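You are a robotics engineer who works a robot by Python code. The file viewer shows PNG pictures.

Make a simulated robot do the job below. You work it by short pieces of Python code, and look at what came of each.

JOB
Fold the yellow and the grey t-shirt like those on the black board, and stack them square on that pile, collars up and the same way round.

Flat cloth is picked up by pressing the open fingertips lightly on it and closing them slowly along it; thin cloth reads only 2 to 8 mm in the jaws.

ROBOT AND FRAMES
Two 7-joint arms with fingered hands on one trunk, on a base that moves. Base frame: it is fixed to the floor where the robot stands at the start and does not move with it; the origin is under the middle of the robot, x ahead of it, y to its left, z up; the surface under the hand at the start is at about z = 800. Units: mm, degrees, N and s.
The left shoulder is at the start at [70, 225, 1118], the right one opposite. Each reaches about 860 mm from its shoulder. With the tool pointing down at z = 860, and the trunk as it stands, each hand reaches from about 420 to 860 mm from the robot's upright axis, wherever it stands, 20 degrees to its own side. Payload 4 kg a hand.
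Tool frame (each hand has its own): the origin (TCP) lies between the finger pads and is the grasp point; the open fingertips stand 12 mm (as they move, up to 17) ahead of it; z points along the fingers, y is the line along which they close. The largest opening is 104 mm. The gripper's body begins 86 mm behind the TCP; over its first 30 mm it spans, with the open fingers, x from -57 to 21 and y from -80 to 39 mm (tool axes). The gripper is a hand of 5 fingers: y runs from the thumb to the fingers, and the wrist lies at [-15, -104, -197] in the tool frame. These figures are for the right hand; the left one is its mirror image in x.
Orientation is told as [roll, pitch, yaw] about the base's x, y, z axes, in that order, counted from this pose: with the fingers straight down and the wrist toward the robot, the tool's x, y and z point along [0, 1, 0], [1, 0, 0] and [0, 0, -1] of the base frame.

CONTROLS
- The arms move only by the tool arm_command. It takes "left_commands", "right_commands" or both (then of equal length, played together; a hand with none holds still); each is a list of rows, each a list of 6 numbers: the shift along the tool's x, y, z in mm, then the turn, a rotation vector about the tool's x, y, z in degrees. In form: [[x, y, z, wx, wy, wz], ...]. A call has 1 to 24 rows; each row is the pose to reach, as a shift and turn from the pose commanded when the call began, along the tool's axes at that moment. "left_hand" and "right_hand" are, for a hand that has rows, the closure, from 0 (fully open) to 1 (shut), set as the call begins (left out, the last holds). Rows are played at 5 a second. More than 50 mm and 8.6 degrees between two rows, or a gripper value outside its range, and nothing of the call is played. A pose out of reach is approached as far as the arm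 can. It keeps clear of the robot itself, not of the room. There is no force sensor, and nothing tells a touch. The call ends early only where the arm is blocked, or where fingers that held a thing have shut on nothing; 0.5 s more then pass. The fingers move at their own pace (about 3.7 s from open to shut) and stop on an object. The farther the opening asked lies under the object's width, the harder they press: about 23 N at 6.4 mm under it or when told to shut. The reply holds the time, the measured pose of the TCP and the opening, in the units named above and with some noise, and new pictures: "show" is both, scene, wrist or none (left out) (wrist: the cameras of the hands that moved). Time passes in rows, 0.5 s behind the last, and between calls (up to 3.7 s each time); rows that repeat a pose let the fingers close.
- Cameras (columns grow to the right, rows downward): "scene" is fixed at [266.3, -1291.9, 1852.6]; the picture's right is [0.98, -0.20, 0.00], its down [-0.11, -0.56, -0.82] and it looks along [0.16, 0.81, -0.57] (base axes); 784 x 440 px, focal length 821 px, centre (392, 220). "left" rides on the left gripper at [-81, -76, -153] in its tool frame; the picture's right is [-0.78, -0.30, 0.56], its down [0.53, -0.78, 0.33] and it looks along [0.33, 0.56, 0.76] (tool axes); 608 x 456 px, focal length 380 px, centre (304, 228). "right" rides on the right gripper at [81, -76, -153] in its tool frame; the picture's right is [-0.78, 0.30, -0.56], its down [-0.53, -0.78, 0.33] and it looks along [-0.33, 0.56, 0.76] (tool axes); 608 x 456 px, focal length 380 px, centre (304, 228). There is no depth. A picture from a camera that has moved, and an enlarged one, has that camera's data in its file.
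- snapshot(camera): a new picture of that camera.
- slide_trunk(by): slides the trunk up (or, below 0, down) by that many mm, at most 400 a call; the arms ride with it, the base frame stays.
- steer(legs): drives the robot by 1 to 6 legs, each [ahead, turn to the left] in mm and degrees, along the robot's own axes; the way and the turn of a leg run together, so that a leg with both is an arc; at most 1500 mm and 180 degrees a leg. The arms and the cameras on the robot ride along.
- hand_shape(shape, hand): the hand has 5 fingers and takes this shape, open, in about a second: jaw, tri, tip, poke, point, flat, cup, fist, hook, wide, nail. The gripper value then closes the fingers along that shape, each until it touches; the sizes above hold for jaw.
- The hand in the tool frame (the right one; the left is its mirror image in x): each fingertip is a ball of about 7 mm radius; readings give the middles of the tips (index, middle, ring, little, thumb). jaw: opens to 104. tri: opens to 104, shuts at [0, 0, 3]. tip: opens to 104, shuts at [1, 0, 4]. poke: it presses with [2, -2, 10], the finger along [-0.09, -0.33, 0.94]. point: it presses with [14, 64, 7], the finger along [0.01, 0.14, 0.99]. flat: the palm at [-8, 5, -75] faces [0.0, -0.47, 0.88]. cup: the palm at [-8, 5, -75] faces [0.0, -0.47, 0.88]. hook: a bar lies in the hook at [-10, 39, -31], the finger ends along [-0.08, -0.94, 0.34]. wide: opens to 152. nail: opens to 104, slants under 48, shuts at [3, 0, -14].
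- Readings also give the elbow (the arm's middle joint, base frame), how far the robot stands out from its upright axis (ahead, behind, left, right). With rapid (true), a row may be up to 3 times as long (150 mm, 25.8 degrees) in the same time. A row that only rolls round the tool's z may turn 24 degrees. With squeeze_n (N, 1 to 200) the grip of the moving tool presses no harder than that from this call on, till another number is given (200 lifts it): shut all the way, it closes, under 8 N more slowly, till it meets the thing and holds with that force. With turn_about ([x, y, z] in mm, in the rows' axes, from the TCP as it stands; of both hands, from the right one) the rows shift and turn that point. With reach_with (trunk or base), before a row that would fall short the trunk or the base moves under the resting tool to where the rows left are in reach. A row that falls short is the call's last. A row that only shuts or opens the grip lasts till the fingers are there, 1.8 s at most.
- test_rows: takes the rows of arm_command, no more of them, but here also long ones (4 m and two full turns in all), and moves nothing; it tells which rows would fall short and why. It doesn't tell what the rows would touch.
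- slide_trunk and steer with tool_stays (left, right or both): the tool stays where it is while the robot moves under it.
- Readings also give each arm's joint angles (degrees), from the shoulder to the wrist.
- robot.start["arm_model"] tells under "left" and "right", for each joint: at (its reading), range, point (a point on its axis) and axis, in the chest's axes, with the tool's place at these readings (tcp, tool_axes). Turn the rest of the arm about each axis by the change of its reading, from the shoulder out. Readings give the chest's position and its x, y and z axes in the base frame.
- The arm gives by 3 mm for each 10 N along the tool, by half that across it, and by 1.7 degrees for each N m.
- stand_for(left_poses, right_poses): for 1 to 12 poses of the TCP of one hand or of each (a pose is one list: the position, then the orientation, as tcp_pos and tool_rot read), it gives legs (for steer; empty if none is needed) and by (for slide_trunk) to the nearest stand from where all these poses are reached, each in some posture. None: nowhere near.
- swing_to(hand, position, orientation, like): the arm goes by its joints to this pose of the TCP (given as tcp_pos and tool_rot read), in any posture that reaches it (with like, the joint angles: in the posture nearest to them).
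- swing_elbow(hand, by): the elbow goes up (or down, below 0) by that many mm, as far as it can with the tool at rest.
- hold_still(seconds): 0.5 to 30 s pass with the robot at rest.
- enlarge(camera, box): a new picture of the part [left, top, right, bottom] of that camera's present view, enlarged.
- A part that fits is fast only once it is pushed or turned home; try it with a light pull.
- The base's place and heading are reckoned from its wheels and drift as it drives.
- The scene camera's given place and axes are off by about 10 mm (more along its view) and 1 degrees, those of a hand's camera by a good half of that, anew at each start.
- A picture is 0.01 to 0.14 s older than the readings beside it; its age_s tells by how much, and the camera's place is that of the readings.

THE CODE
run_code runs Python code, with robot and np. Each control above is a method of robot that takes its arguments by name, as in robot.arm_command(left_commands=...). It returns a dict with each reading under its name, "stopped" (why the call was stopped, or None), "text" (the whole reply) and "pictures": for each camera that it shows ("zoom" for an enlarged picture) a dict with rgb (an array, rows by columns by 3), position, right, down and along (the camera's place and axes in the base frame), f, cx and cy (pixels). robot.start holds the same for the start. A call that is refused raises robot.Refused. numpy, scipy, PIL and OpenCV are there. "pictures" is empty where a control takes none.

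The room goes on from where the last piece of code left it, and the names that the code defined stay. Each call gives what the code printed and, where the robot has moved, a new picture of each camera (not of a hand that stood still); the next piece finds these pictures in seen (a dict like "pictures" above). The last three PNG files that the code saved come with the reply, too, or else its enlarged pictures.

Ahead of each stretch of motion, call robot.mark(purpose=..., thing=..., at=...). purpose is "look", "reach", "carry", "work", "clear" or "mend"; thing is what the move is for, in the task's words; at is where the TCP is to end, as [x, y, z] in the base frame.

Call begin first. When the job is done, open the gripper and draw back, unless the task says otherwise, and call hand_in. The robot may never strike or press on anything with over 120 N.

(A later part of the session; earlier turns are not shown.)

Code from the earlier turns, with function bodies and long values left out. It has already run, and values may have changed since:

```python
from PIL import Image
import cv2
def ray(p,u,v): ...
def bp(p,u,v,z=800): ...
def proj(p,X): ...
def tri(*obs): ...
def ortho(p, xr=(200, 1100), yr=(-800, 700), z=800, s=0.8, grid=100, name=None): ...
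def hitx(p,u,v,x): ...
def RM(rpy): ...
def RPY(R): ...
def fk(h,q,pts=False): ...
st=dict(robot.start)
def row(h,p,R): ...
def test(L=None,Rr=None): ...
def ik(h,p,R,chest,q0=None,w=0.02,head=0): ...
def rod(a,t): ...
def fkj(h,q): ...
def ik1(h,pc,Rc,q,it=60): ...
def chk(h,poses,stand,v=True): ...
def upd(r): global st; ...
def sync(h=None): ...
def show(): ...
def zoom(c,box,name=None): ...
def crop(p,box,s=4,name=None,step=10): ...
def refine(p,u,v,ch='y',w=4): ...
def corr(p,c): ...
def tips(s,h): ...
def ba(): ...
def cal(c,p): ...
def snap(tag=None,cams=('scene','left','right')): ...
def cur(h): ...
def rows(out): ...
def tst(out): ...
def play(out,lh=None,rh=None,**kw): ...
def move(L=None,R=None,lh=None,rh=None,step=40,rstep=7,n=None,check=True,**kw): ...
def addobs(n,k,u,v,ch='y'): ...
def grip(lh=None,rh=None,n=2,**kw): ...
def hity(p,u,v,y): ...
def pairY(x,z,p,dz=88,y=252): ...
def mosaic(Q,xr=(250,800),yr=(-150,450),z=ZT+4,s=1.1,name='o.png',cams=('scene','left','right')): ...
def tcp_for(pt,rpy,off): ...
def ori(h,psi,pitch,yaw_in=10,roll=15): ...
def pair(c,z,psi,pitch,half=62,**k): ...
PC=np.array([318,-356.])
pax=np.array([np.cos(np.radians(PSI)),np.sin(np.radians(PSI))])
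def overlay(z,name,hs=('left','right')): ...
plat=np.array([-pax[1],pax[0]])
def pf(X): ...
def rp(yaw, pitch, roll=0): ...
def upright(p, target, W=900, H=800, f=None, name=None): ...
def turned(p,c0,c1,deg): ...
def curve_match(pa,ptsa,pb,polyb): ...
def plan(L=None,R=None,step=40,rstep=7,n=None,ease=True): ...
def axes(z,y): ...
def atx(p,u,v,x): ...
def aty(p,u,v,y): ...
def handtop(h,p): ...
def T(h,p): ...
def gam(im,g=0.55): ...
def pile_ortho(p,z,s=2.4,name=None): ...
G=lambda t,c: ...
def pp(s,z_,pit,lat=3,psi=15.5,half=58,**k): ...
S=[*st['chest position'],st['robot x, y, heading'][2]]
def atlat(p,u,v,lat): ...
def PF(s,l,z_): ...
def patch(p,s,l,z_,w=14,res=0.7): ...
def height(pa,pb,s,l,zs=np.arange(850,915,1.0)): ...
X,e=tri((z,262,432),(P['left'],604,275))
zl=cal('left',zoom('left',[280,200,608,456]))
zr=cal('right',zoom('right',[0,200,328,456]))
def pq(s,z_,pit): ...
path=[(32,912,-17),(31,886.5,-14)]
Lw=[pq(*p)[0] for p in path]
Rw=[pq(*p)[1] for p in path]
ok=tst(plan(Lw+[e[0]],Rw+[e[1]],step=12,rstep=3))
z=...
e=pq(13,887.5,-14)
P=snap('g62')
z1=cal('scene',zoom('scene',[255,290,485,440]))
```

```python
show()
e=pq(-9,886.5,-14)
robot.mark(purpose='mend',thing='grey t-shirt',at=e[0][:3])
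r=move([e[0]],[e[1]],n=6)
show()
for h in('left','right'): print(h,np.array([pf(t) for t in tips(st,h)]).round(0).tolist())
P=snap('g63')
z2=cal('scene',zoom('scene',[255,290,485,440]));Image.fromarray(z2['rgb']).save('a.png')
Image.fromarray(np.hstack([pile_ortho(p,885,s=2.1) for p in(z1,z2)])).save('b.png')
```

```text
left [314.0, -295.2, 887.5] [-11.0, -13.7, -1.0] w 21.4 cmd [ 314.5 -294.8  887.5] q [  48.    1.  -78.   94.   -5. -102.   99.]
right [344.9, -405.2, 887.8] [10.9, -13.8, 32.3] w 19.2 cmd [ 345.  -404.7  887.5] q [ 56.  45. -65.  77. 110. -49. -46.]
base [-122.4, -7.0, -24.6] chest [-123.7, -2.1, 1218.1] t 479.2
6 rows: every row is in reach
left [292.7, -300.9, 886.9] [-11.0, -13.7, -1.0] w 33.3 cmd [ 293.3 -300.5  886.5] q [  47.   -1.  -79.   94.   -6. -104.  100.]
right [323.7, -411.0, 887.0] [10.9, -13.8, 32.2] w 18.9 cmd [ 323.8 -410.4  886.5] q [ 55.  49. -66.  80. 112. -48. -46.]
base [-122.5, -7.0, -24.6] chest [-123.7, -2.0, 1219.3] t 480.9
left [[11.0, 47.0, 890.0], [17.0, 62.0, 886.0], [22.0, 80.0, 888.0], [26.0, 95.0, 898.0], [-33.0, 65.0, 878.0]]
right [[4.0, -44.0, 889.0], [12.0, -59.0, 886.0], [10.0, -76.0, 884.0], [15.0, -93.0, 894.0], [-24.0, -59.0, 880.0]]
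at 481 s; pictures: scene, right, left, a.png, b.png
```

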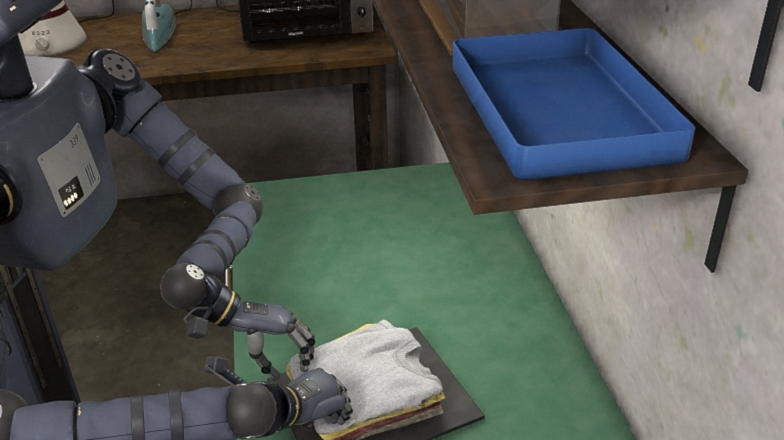

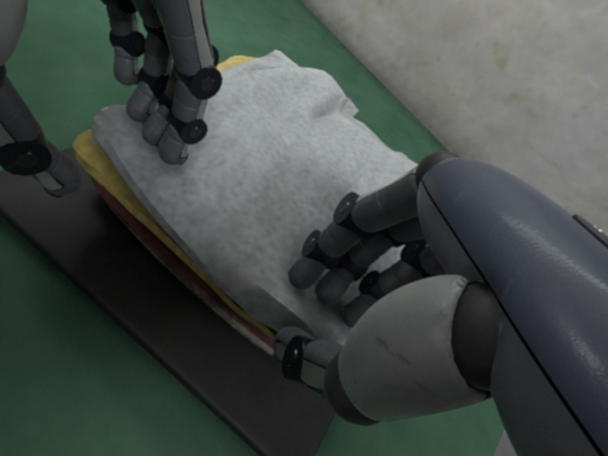

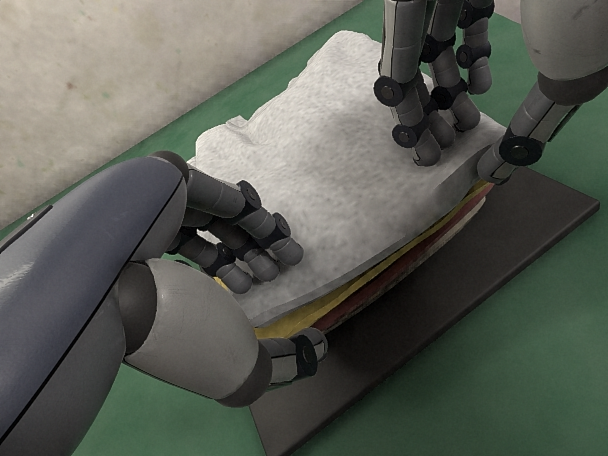

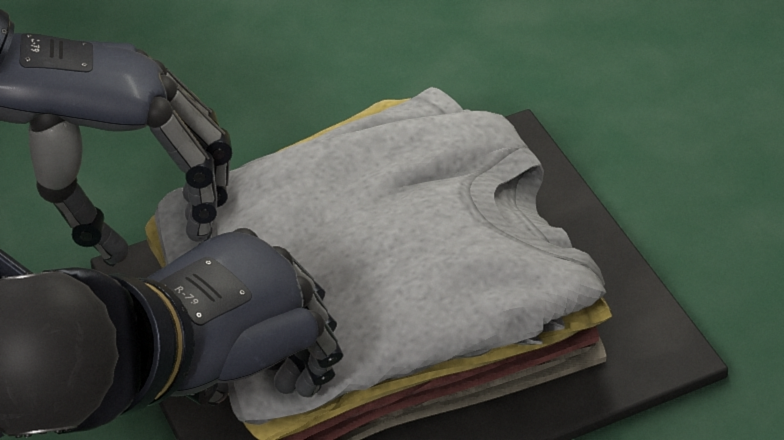

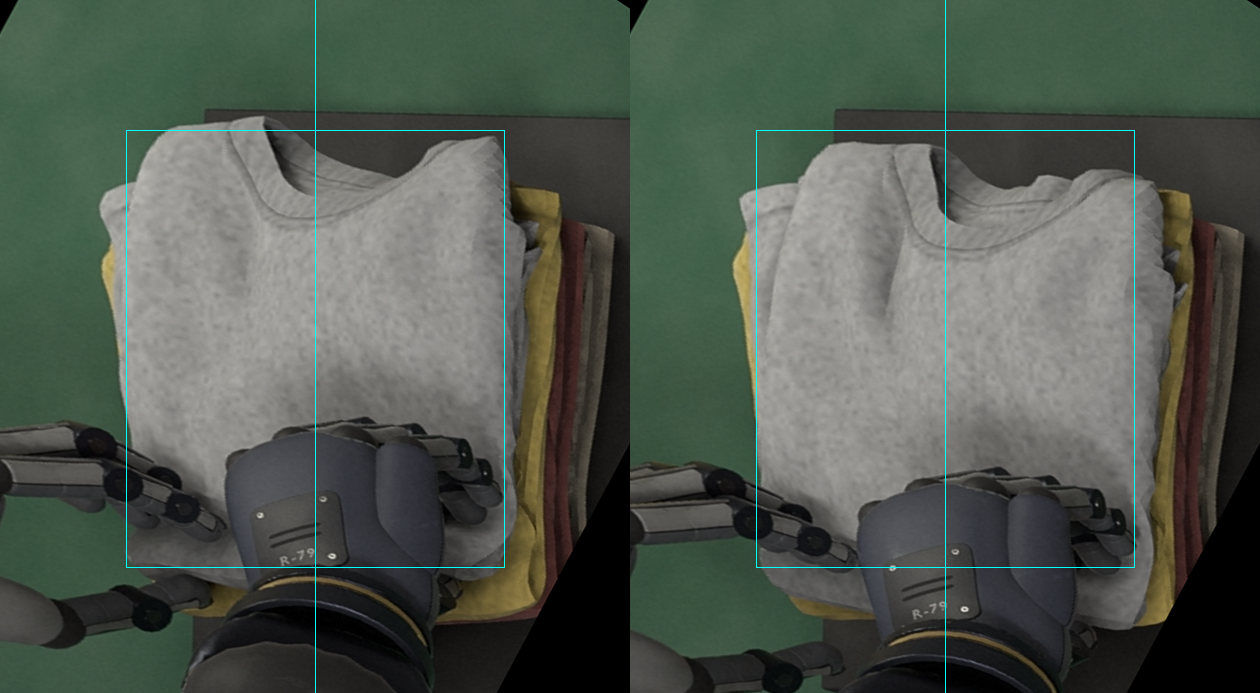

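```python
e=pq(-23,884.5,-14)
robot.mark(purpose='mend',thing='grey t-shirt',at=e[0][:3])
r=move([pq(-11,884.5,-14)[0],e[0]],None,n=5)
show()
for h in('left','right'): print(h,np.array([pf(t) for t in tips(st,h)]).round(0).tolist())
P=snap('g64')
z3=cal('scene',zoom('scene',[255,290,485,440]));Image.fromarray(z3['rgb']).save('a.png')
Image.fromarray(np.hstack([pile_ortho(p,885,s=2.1) for p in(z2,z3)])).save('b.png')
```

```text
5 rows: every row is in reach
left [279.3, -304.7, 884.5] [-11.0, -13.8, -1.0] w 33.3 cmd [ 279.8 -304.1  884.5] q [  50.   -2.  -84.   94.   -2. -106.  105.]
right [323.7, -411.0, 886.8] [11.0, -13.7, 32.2] w 18.9 cmd [ 323.8 -410.4  886.5] q [ 55.  49. -66.  80. 112. -48. -46.]
base [-122.5, -7.0, -24.6] chest [-123.7, -2.1, 1218.8] t 482.2
left [[-3.0, 46.0, 887.0], [3.0, 62.0, 884.0], [8.0, 79.0, 886.0], [12.0, 95.0, 896.0], [-47.0, 65.0, 875.0]]
right [[4.0, -44.0, 889.0], [12.0, -59.0, 885.0], [10.0, -76.0, 884.0], [15.0, -93.0, 893.0], [-24.0, -59.0, 880.0]]
at 482 s; pictures: scene, left, a.png, b.png
```

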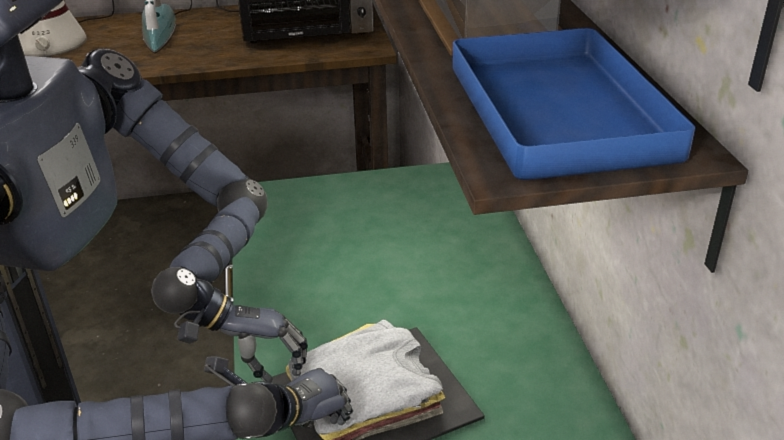

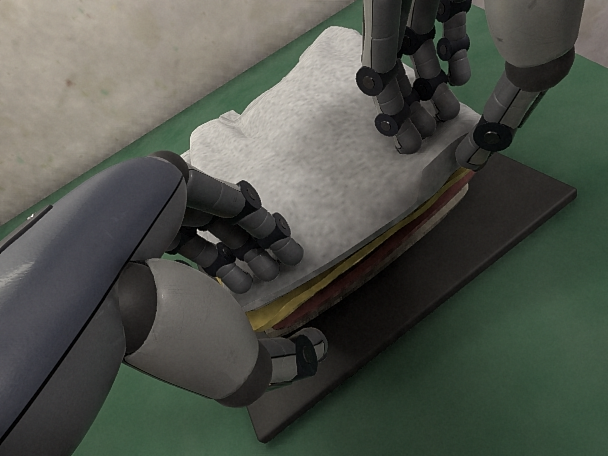

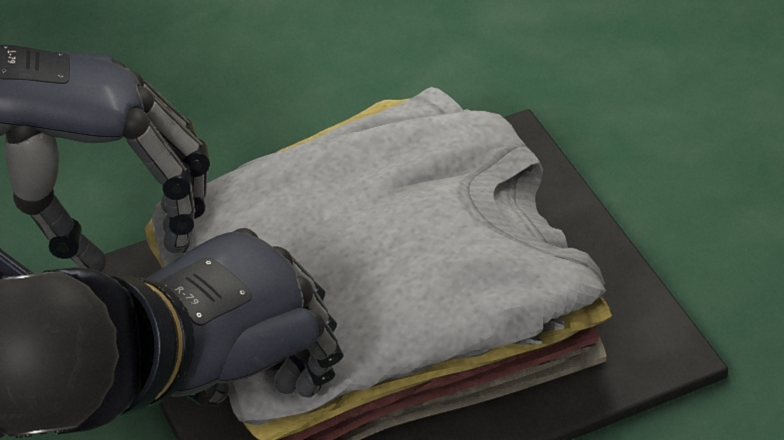

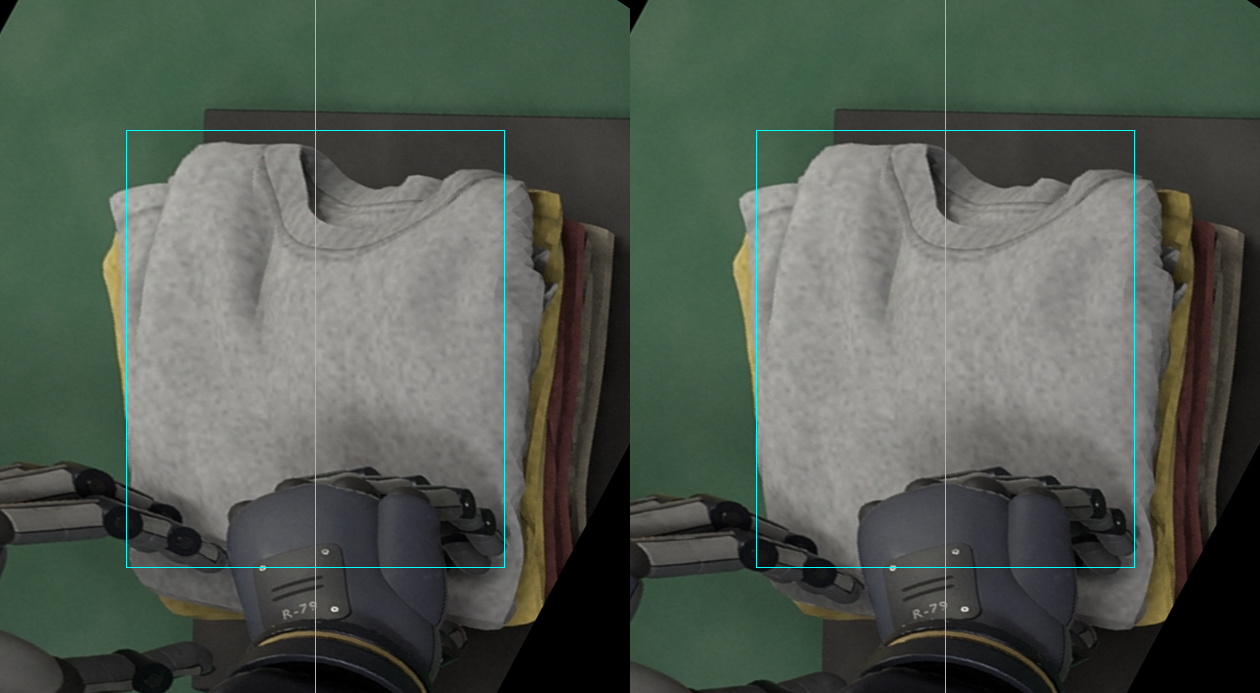

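```python
robot.mark(purpose='mend',thing='grey t-shirt',at=pq(120,985,-8)[0][:3])
r=move([pq(-20,910,-14)[0],pq(40,965,-12)[0],pq(115,985,-8)[0]],[pq(-7,912,-14)[1],pq(40,965,-12)[1],pq(115,985,-8)[1]],lh=0.8,rh=0.8,step=20,rstep=4)
show()
P=snap('g65')
z4=cal('scene',zoom('scene',[255,290,485,440]));Image.fromarray(z4['rgb']).save('a.png')
Image.fromarray(np.hstack([pile_ortho(p,888,s=2.1) for p in(z4,P['left'],P['right'])])).save('b.png')
for s_ in(60,90,120,150,175,195):
    print(s_,[height(P['left'],P['right'],s_,l) for l in(55,25,0,-25,-55,-80)])
```

```text
12 rows: every row is in reach
left [413.0, -268.7, 985.2] [-12.8, -7.9, -0.8] w 20.1 cmd [ 413.1 -268.4  985. ] q [ 66.  12. -72.  96.  20. -98.  95.]
right [443.3, -378.4, 984.8] [12.9, -7.6, 31.8] w 20.6 cmd [ 443.5 -378.3  985. ] q [ 74.  27. -68.  56. 106. -63. -36.]
base [-122.5, -6.9, -24.6] chest [-123.3, -1.7, 1219.3] t 485.0
60 [(879, 0.87), (886, 0.91), (888, 0.9), (888, 0.86), (878, 0.16), (914, 0.09)]
90 [(889, 0.86), (886, 0.9), (891, 0.88), (894, 0.92), (891, 0.94), (885, 0.28)]
120 [(889, 0.82), (885, 0.93), (892, 0.79), (895, 0.97), (896, 0.54), (852, 0.11)]
150 [(892, 0.57), (884, 0.87), (890, 0.83), (892, 0.92), (896, 0.36), (873, 0.18)]
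175 [(886, 0.92), (879, 0.81), (879, 0.69), (888, 0.81), (883, 0.71), (890, 0.53)]
195 [(911, 0.52), (878, 0.88), (875, 0.7), (870, 0.94), (883, 0.61), (881, 0.84)]
at 485 s; pictures: scene, right, left, a.png, b.png
```

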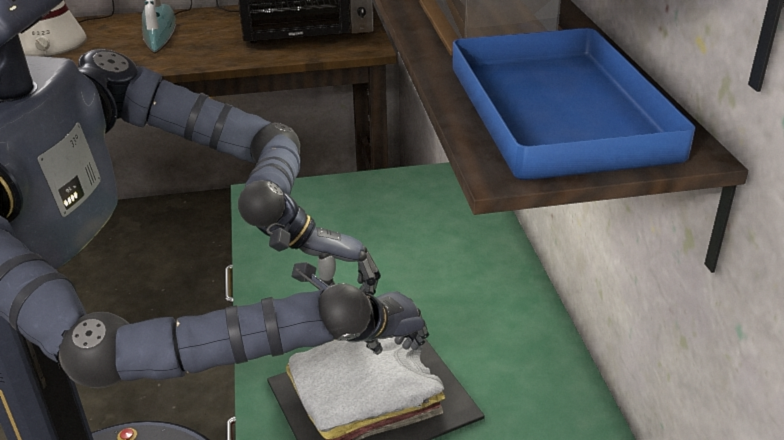

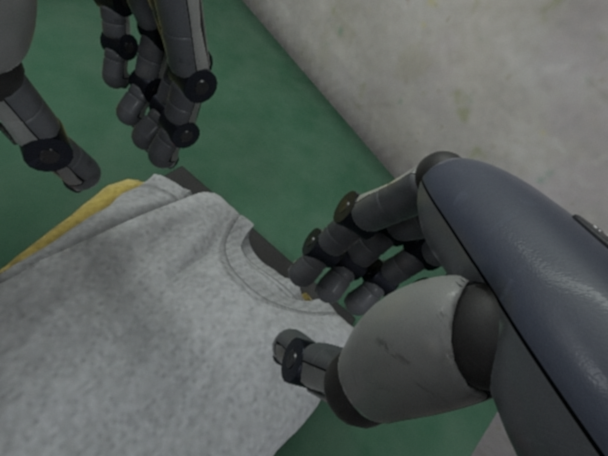

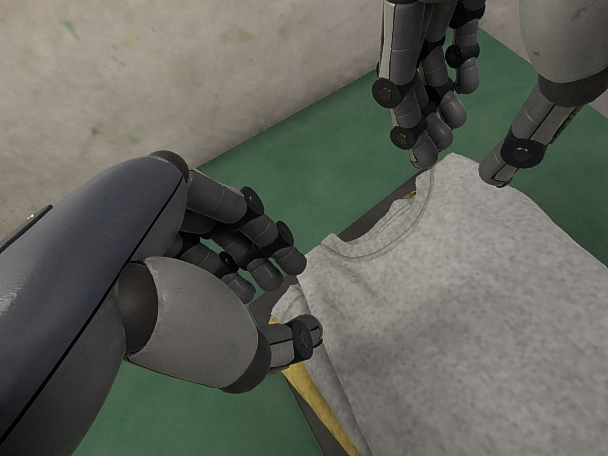

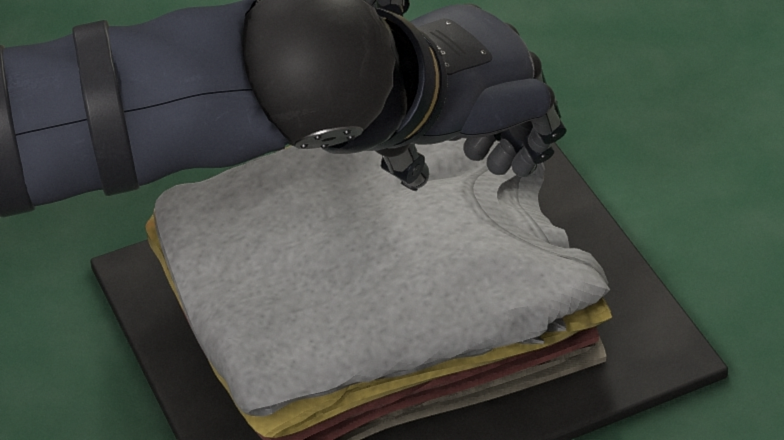

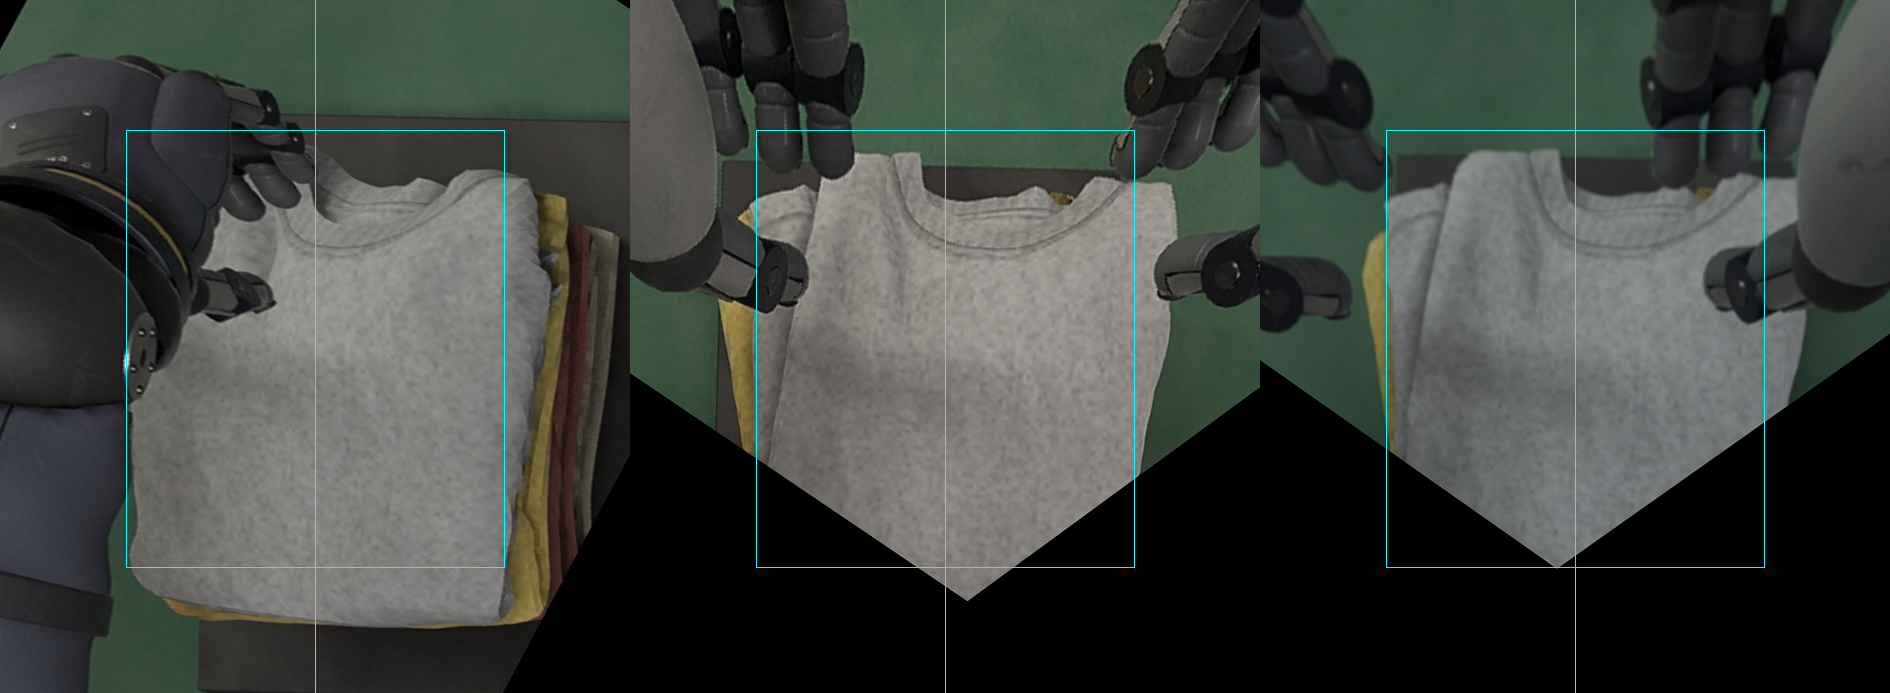

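```python
def one(h,s,lat,z_,pit,psi=15.5,yi=16): return list(PF(s,lat,z_))+ori(h,psi,pit,yaw_in=yi)
Lw=[one('left',146,44,930,-4),one('left',150,41,888,-3)]
Rw=[one('right',132,-68,935,-4),one('right',135,-71,895,-3)]
robot.mark(purpose='mend',thing='grey t-shirt',at=Lw[-1][:3])
r=move(Lw,Rw,step=16,rstep=3)
for h in('left','right'): print(h,np.array([pf(t) for t in tips(st,h)]).round(0).tolist())
if r:
    robot.mark(purpose='mend',thing='grey t-shirt',at=list(PF(148,65,888)))
    r=move([one('left',147,65,888,-3)],[one('right',138,-50,894,-3)],n=7)
show()
P=snap('g66')
z5=cal('scene',zoom('scene',[255,290,485,440]));Image.fromarray(z5['rgb']).save('a.png')
Image.fromarray(np.hstack([pile_ortho(p,888,s=2.1) for p in(z5,P['left'],P['right'])])).save('b.png')
```

```text
9 rows: every row is in reach
left [[165.0, 29.0, 887.0], [170.0, 45.0, 884.0], [174.0, 61.0, 883.0], [180.0, 78.0, 891.0], [132.0, 44.0, 885.0]]
right [[149.0, -60.0, 895.0], [154.0, -76.0, 890.0], [159.0, -92.0, 890.0], [165.0, -108.0, 898.0], [117.0, -76.0, 892.0]]
7 rows: every row is in reach
left [442.8, -255.8, 888.0] [-14.3, -2.9, -0.5] w 20.7 cmd [ 443.2 -255.2  888. ] q [ 58.  16. -73.  87.  19. -82.  96.]
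right [464.1, -369.9, 894.4] [14.1, -2.8, 31.7] w 21.8 cmd [ 464.2 -368.6  894. ] q [ 72.  14. -71.  33. 108. -62. -47.]
base [-122.5, -7.0, -24.6] chest [-123.7, -2.2, 1219.0] t 489.1
at 489 s; pictures: scene, right, left, a.png, b.png
```

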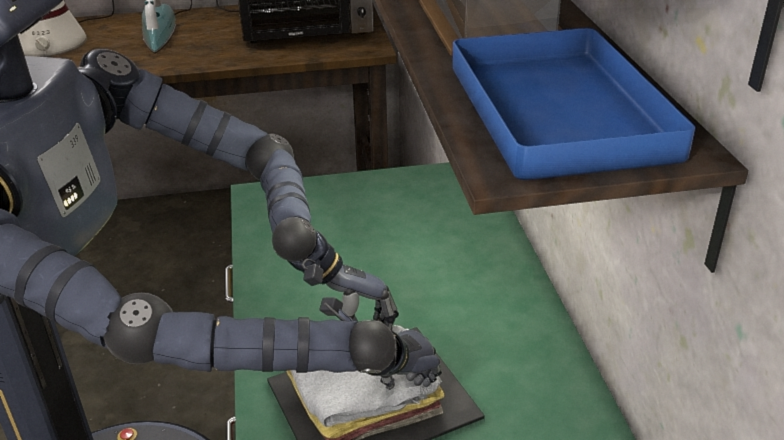

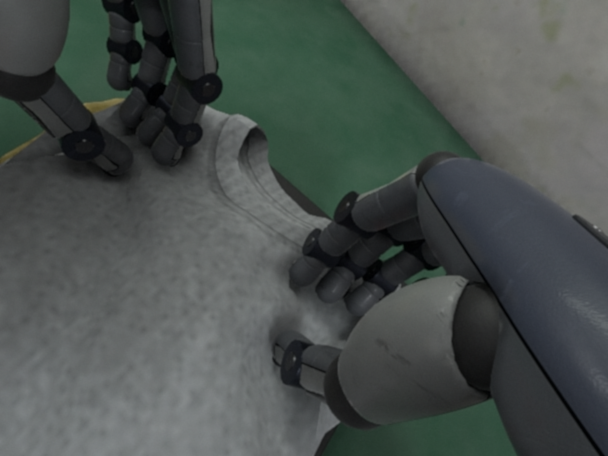

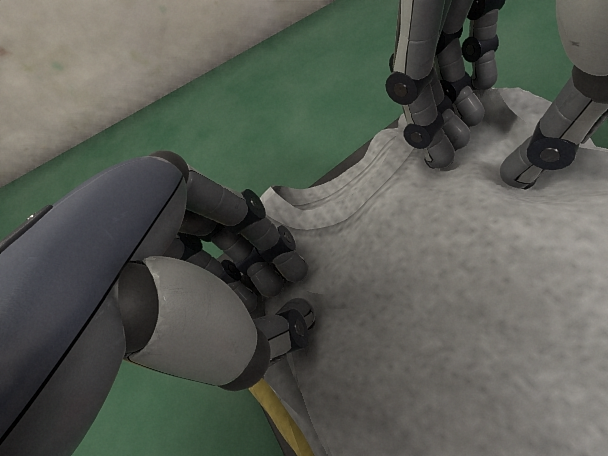

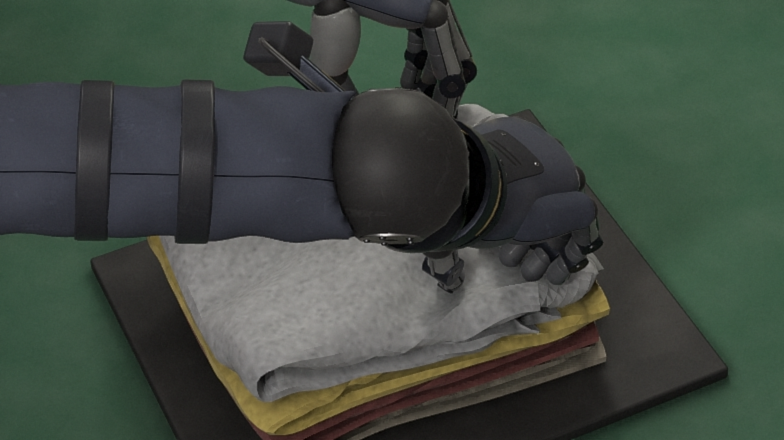

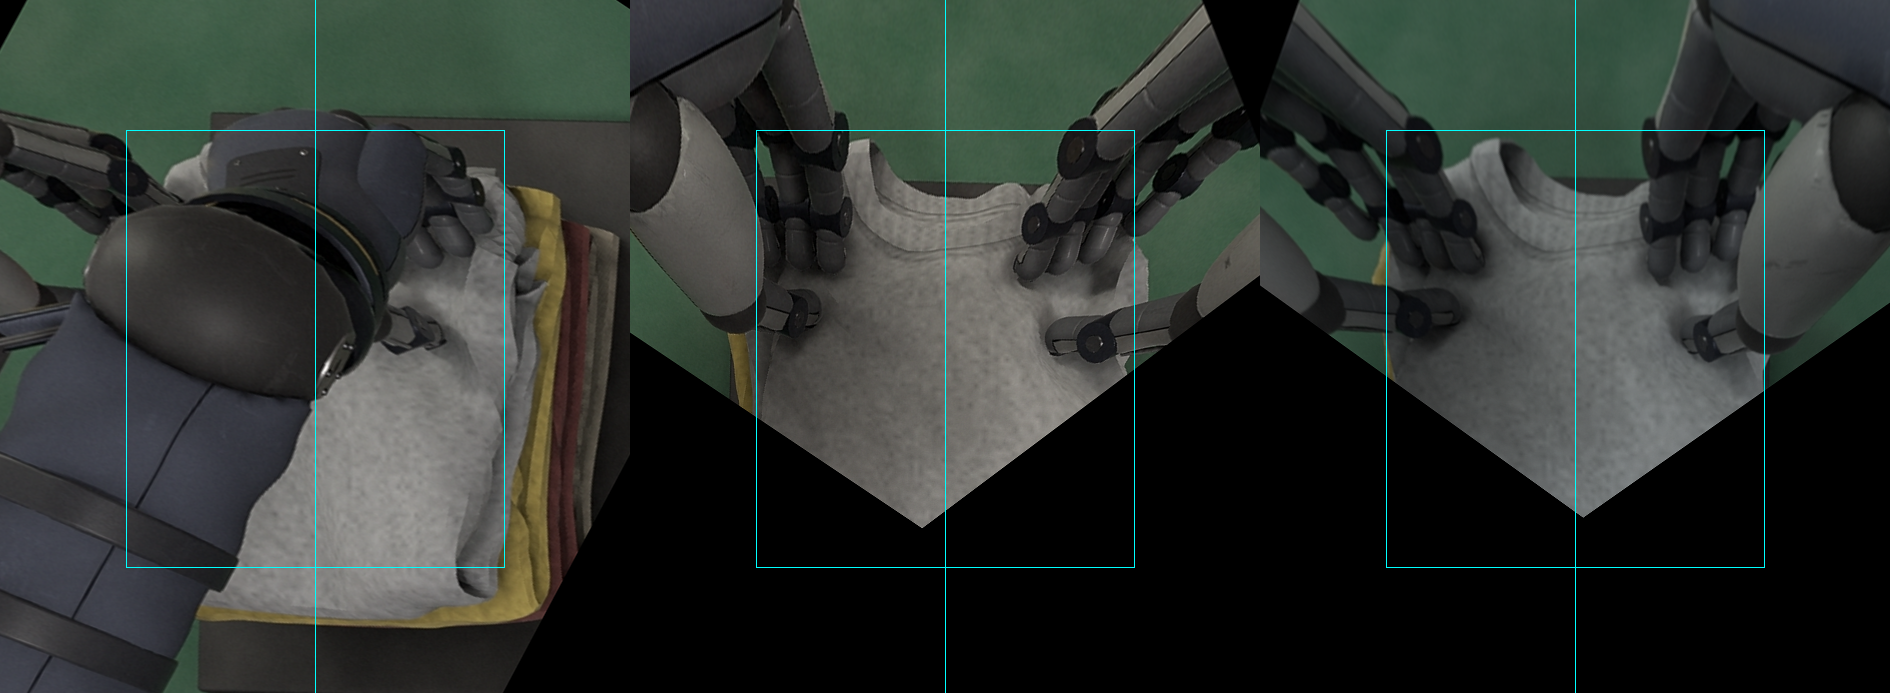

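```python
robot.mark(purpose='clear',thing='grey t-shirt',at=[430,-60,985])
Lw=[one('left',147,65,925,-4),[440,-170,975]+rp(-15,-8,-8),[430,-50,985]+rp(-28,-10,0)]
Rw=[one('right',138,-50,930,-4),one('right',110,-45,975,-8),list(PF(70,-40,990))+rp(18,-12,6)]
r=move(Lw,Rw,lh=0.5,rh=0.5,step=22,rstep=4)
show()
P=snap('g67')
z6=cal('scene',zoom('scene',[255,290,485,440]));Image.fromarray(z6['rgb']).save('a.png')
Image.fromarray(np.hstack([pile_ortho(p,888,s=2.1) for p in(z6,P['left'],P['right'])])).save('b.png')
```

```text
14 rows: every row is in reach
left [430.0, -50.9, 985.3] [0.0, -10.0, -27.9] w 50.3 cmd [430. -50. 985.] q [ 62.  56. -69. 127.  33. -76.  67.]
right [395.9, -377.1, 990.5] [5.9, -12.0, 18.1] w 51.7 cmd [ 396.  -376.5  990. ] q [ 73.  44. -76.  90.  85. -43.  -1.]
base [-122.5, -7.0, -24.6] chest [-123.5, -2.0, 1218.4] t 492.4
at 492 s; pictures: scene, right, left, a.png, b.png
```

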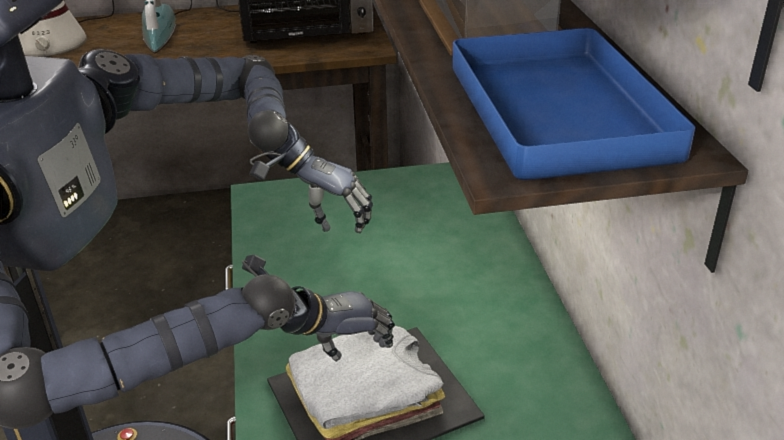

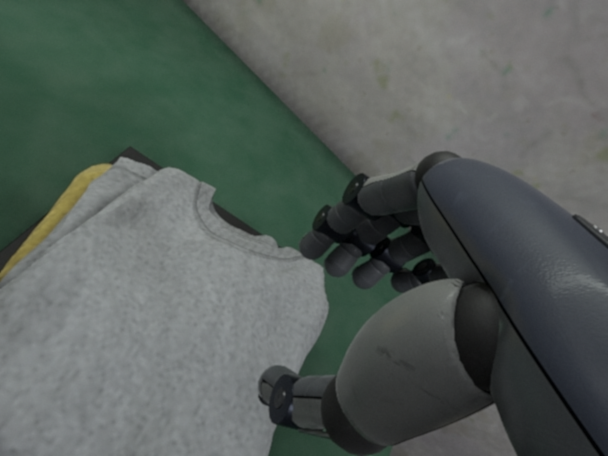

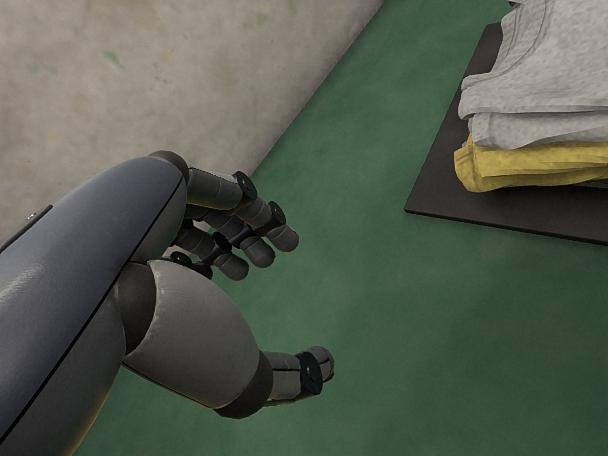

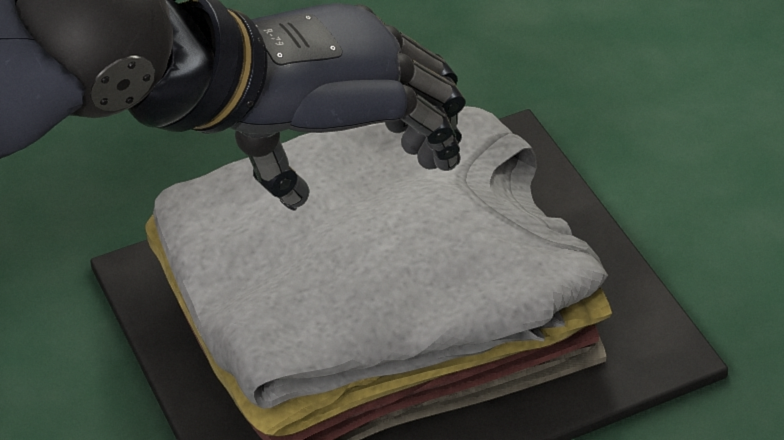

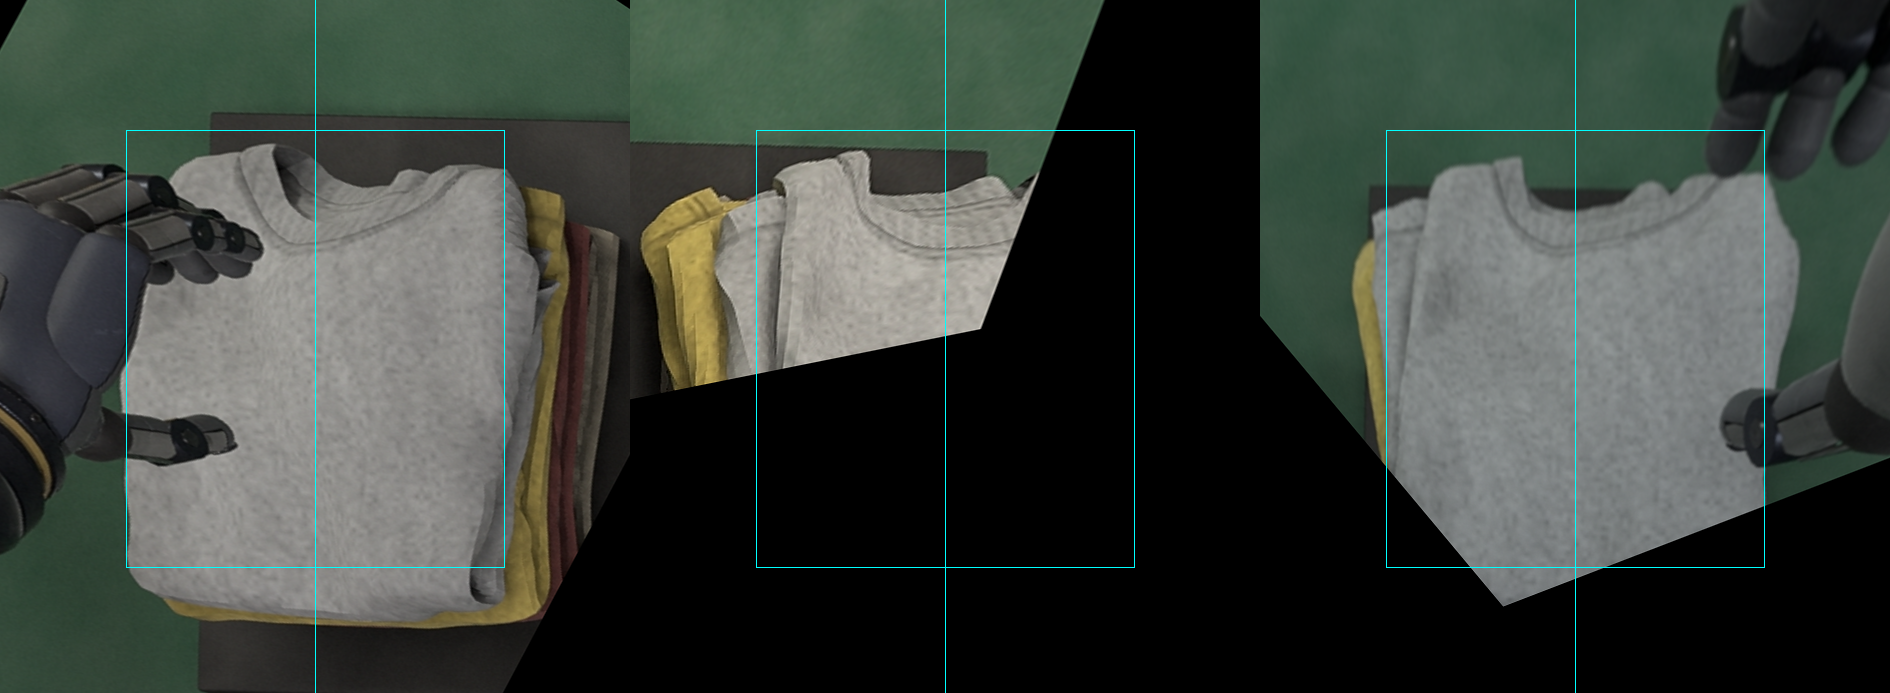

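```python
a=cal('scene',zoom('scene',[380,315,460,405]));Image.fromarray(a['rgb']).save('a.png')
b=cal('right',zoom('right',[90,130,350,325]));c=cal('left',zoom('left',[408,0,608,230]))
Image.fromarray(gam(np.hstack([b['rgb'],c['rgb']]),0.8)).save('b.png')
for s_ in(20,60,100,140,175):
    print(s_,[height(z6,P['right'],s_,l) for l in(55,25,0,-25,-55)])
```

```text
20 [(853, 0.16), (892, 0.58), (850, 0.27), (876, 0.14), (914, 0.2)]
60 [(897, 0.27), (871, 0.27), (873, 0.29), (903, 0.71), (902, 0.31)]
100 [(901, 0.48), (894, 0.52), (905, 0.5), (905, 0.88), (903, 0.36)]
140 [(858, 0.17), (859, 0.3), (889, 0.31), (902, 0.68), (901, 0.56)]
175 [(877, 0.23), (886, 0.42), (875, 0.43), (880, 0.41), (889, 0.61)]
at 492 s; pictures: a.png, b.png
```

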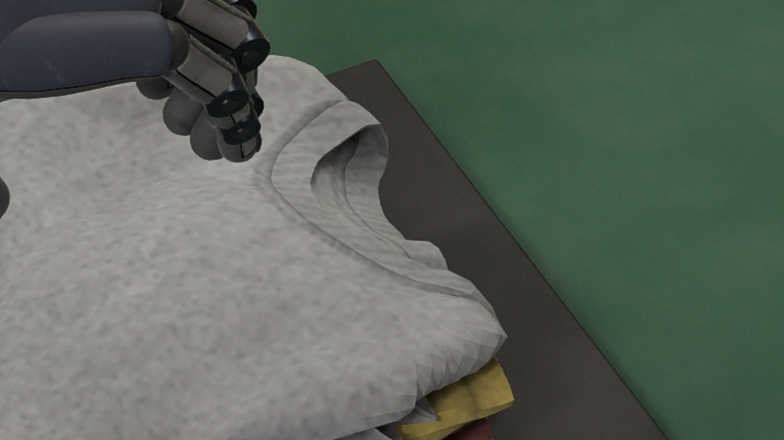

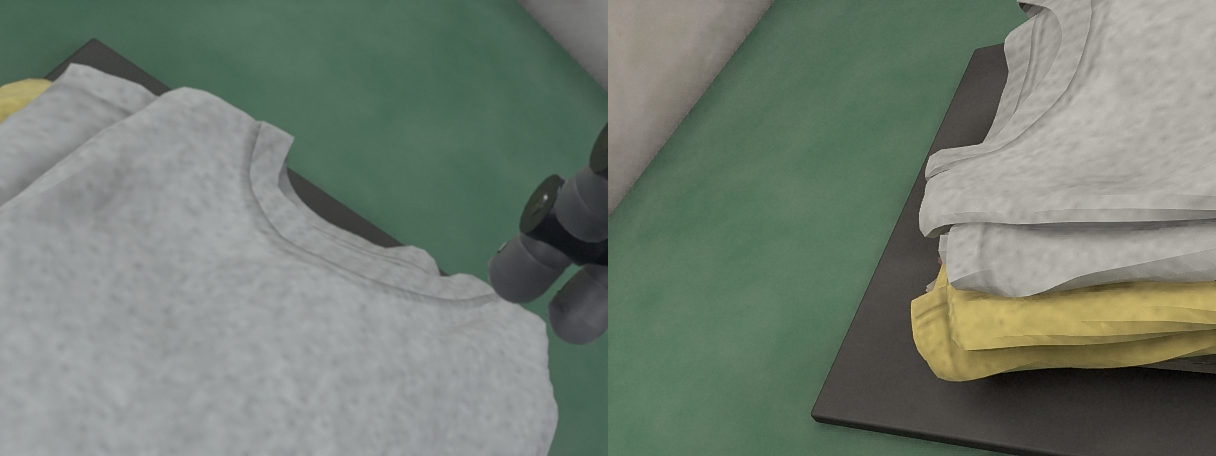

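```python
robot.mark(purpose='reach',thing='grey t-shirt',at=list(PF(62,-8,880)))
r=upd(robot.hand_shape(shape='flat',hand='right'));print(r['stopped']);show()
T_=np.array(st['right_fingertips']);print(T_)
for pit in(-28,-32):
    print(pit,(T_@RM([0,pit,0]).T).round(0).tolist())
P=snap('g68')
z7=cal('scene',zoom('scene',[255,260,485,410]));Image.fromarray(z7['rgb']).save('a.png')
```

```text
None
left [429.1, -50.5, 985.4] [0.0, -9.9, -27.9] w 50.3 cmd [430. -50. 985.] q [ 62.  56. -69. 127.  33. -76.  67.]
right [395.9, -377.0, 990.4] [5.9, -12.0, 18.1] w 96.1 cmd [ 396.  -376.5  990. ] q [ 73.  44. -76.  89.  85. -43.  -1.]
base [-122.5, -7.0, -24.6] chest [-123.7, -2.0, 1218.5] t 493.4
[[ 11.5  93.7 -21.5]
 [-11.4 103.  -17.8]
 [-32.4  93.8 -19.7]
 [-53.7  70.7 -30.5]
 [ 45.1  54.7 -47.2]]
-28 [[73.0, 12.0, 63.0], [83.0, -11.0, 64.0], [74.0, -32.0, 61.0], [48.0, -54.0, 60.0], [26.0, 45.0, 67.0]]
-32 [[68.0, 12.0, 68.0], [78.0, -11.0, 70.0], [69.0, -32.0, 66.0], [44.0, -54.0, 63.0], [21.0, 45.0, 69.0]]
at 493 s; pictures: scene, right, a.png
```

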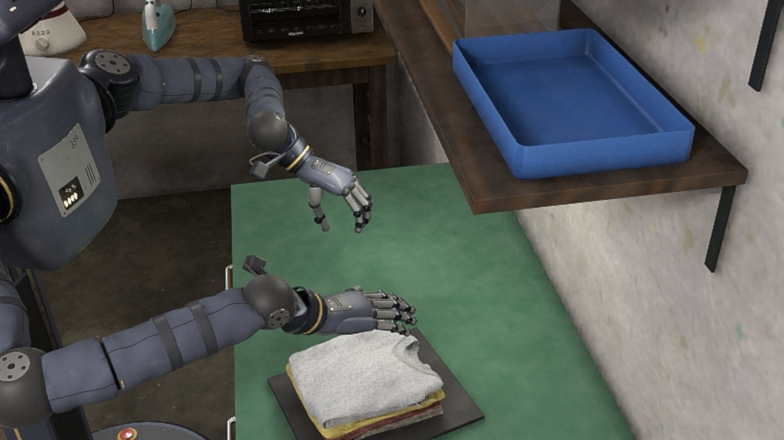

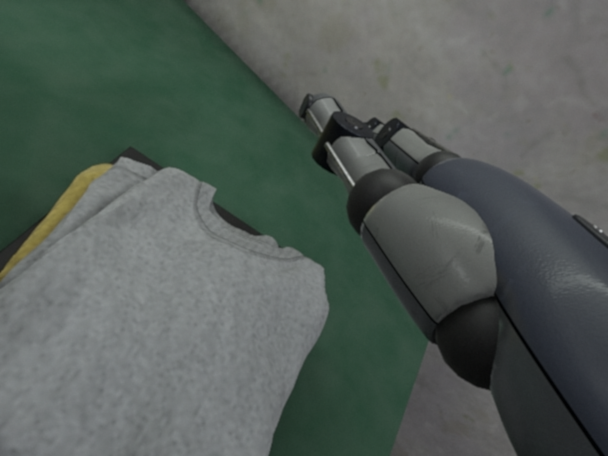

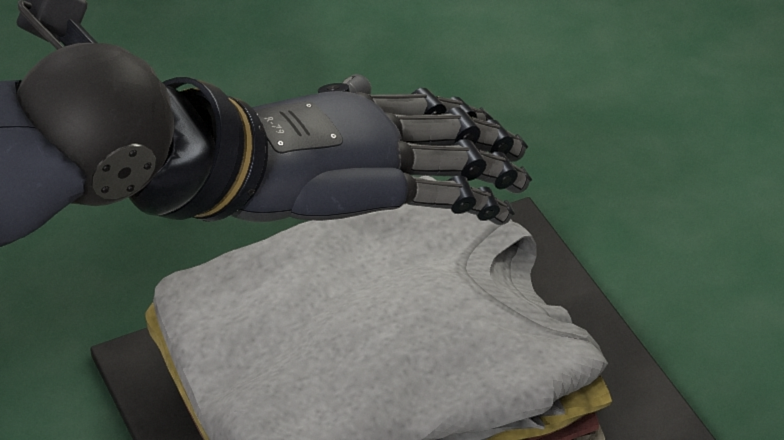

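```python
show()
z=robot.enlarge(camera='scene',box=[255,290,485,440])
```

```text
left [429.1, -50.5, 985.4] [0.0, -9.9, -27.9] w 50.3 cmd [430. -50. 985.] q [ 62.  56. -69. 127.  33. -76.  67.]
right [395.9, -377.0, 990.4] [5.9, -12.0, 18.1] w 96.1 cmd [ 396.  -376.5  990. ] q [ 73.  44. -76.  89.  85. -43.  -1.]
base [-122.5, -7.0, -24.6] chest [-123.7, -2.0, 1218.5] t 493.4
at 493 s; pictures: 970_zoom.png
```

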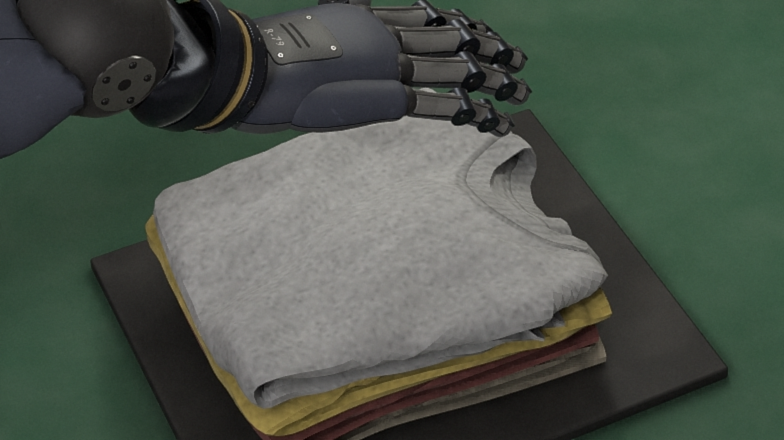

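```python
P=snap('prepat')
Image.fromarray(P['scene']['rgb']).save('a.png')
Image.fromarray(P['left']['rgb']).save('b.png')
Image.fromarray(P['right']['rgb']).save('c.png')
print(pf(np.array(st['right_tcp_pos'])))
print({k:v for k,v in st.items() if k not in('pictures','text')})
```

```text
[ 69.8 -40.4 990.4]
{'stopped': None, 'clock': 493.4, 'left_tcp_pos': [429.1, -50.5, 985.4], 'left_tool_rot': [0.0, -9.9, -27.9], 'left_width': 50.3, 'left_shape': 'jaw', 'left_fingertips': [[-5.5, 31.3, 4.2], [10.9, 33.0, 4.5], [28.4, 33.4, 1.4], [43.5, 34.8, -12.4], [-0.7, -33.9, 3.4]], 'left_joint angles': [61.6, 56.1, -69.0, 127.2, 33.2, -76.5, 67.1], 'left_elbow': [308.0, 336.0, 1130.0], 'right_tcp_pos': [395.9, -377.0, 990.4], 'right_tool_rot': [5.9, -12.0, 18.1], 'right_width': 96.1, 'right_shape': 'flat', 'right_fingertips': [[11.5, 93.7, -21.5], [-11.4, 103.0, -17.8], [-32.4, 93.8, -19.7], [-53.7, 70.7, -30.5], [45.1, 54.7, -47.2]], 'right_joint angles': [73.4, 44.4, -75.9, 89.4, 84.8, -43.2, -1.2], 'right_elbow': [-29.0, -534.0, 1152.0], 'trunk travel left (down, up)': [-714.0, 226.0], 'robot x, y, heading': [-122.5, -7.0, -24.6], 'stands out': [730.0, 270.0, 560.0, 520.0], 'chest position': [-123.7, -2.0, 1218.5], 'chest axes': [[0.9064, -0.4224, -0.0001], [0.4224, 0.9064, 0.0], [0.0001, 0.0, 1.0]], 'arm_model': {'left': {'at': [70.33, 49.71, -44.51, 110.08, 57.92, -97.72, 43.99], 'range': [[-66.0, 170.0], [-23.0, 147.0], [-147.0, 147.0], [2.0, 144.0], [-164.0, 164.0], [-115.0, 115.0], [-172.0, 172.0]], 'point': [[69.8, 155.0, 0.1], [69.8, 225.0, 0.1], [130.1, 300.5, -21.5], [285.7, 467.6, -61.9], [350.7, 410.6, -9.4], [453.8, 265.7, 103.7], [486.9, 265.7, 59.8]], 'axis': [[0.0, -1.0, 0.0], [0.3365, 0.0, 0.9417], [-0.609, -0.7628, 0.2176], [0.2764, -0.4612, -0.8432], [-0.4891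, 0.6877, -0.5365], [-0.5541, -0.72, -0.4177], [-0.6017, -0.0003, 0.7987]], 'slides': [False, False, False, False, False, False, False], 'tcp': [558.3, 250.7, -93.5], 'tool_axes': [[-0.0008, 1.0, -0.0002], [1.0, 0.0008, -0.0001], [-0.0001, -0.0002, -1.0]]}, 'right': {'at': [111.92, 55.38, -74.92, 120.06, 83.96, -96.38, 63.7], 'range': [[-66.0, 170.0], [-23.0, 147.0], [-147.0, 147.0], [2.0, 144.0], [-164.0, 164.0], [-115.0, 115.0], [-172.0, 172.0]], 'point': [[69.8, -155.0, 0.1], [69.8, -225.0, 0.1], [122.0, -306.5, 21.1], [256.6, -485.6, 80.8], [300.8, -406.4, 125.5], [362.0, -219.4, 201.3], [395.0, -219.3, 157.4]], 'axis': [[0.0, -1.0, 0.0], [0.3734, 0.0, -0.9277], [0.527, -0.8229, 0.2121], [-0.5591, -0.1478, 0.8158], [0.2899, 0.887, 0.3594], [0.7136, -0.4506, 0.5364], [0.6016, 0.0017, -0.7988]], 'slides': [False, False, False, False, False, False, False], 'tcp': [466.4, -203.7, 4.1], 'tool_axes': [[0.0057, 1.0, 0.0065], [1.0, -0.0057, -0.0004], [-0.0003, 0.0065, -1.0]]}}, "left joints allow a turn about the tool's z of": [230.0, -100.0], "right joints allow a turn about the tool's z of": [190.0, -100.0], 'stopped in row 6 (right hand)': 'the held thing left the tool; the commanded pose is now the measured one'}
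at 493 s; pictures: a.png, b.png, c.png
```

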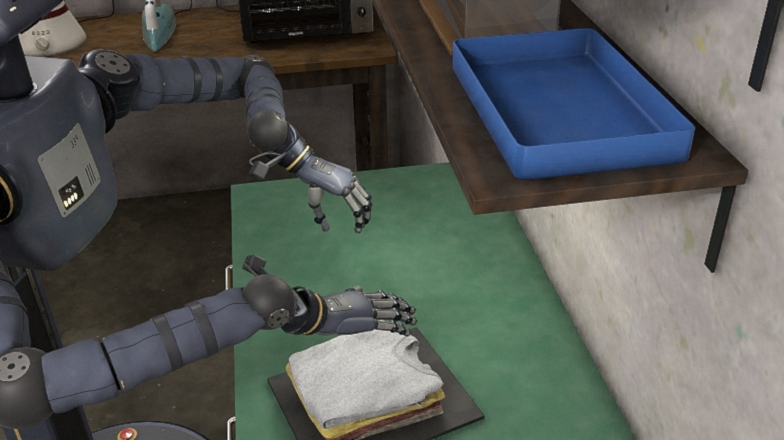

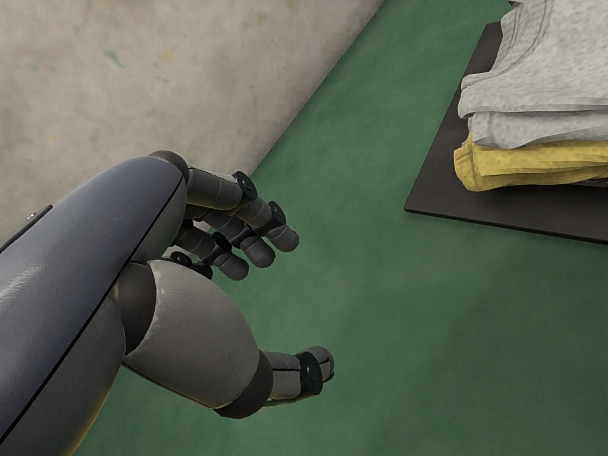

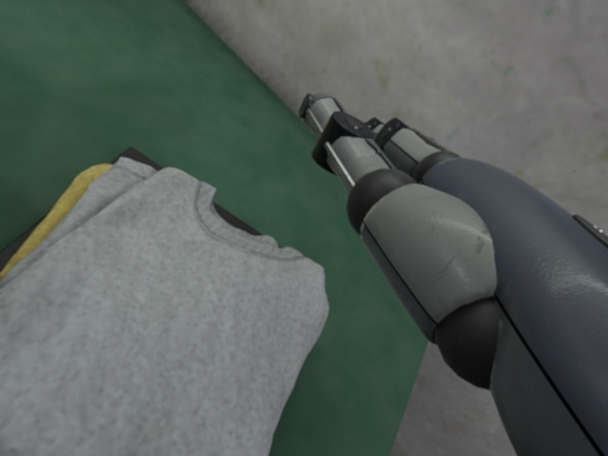

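```python
o=[0,-25,15]
tg=list(PF(52,-8,838))+o
robot.mark(purpose='work',thing='grey t-shirt on the pile: pat it flat',at=[float(v) for v in PF(52,-8,822)])
r=move(None,[list(PF(53,-12,905))+o,tg],step=30)
show()
print([pf(t) for t in tips(st,'right')])
z=zoom('scene',[255,290,485,440],'z.png')
```

```text
8 rows: every row is in reach
left [429.1, -50.6, 985.4] [0.0, -9.9, -27.9] w 50.3 cmd [430. -50. 985.] q [ 62.  56. -69. 127.  33. -77.  67.]
right [370.0, -351.1, 838.0] [-0.1, -25.1, 15.0] w 96.1 cmd [ 370.3 -350.3  838. ] q [ 46.  45. -72.  94.  35. -17.  26.]
base [-122.5, -7.0, -24.6] chest [-123.6, -2.0, 1218.1] t 495.4
[array([127.7,   2.7, 901.1]), array([139. , -19.7, 900.2]), array([129.5, -41.5, 901.6]), array([104.1, -63.6, 902.4]), array([ 83.6,  30.8, 904.2])]
at 495 s; pictures: scene, right, z.png
```

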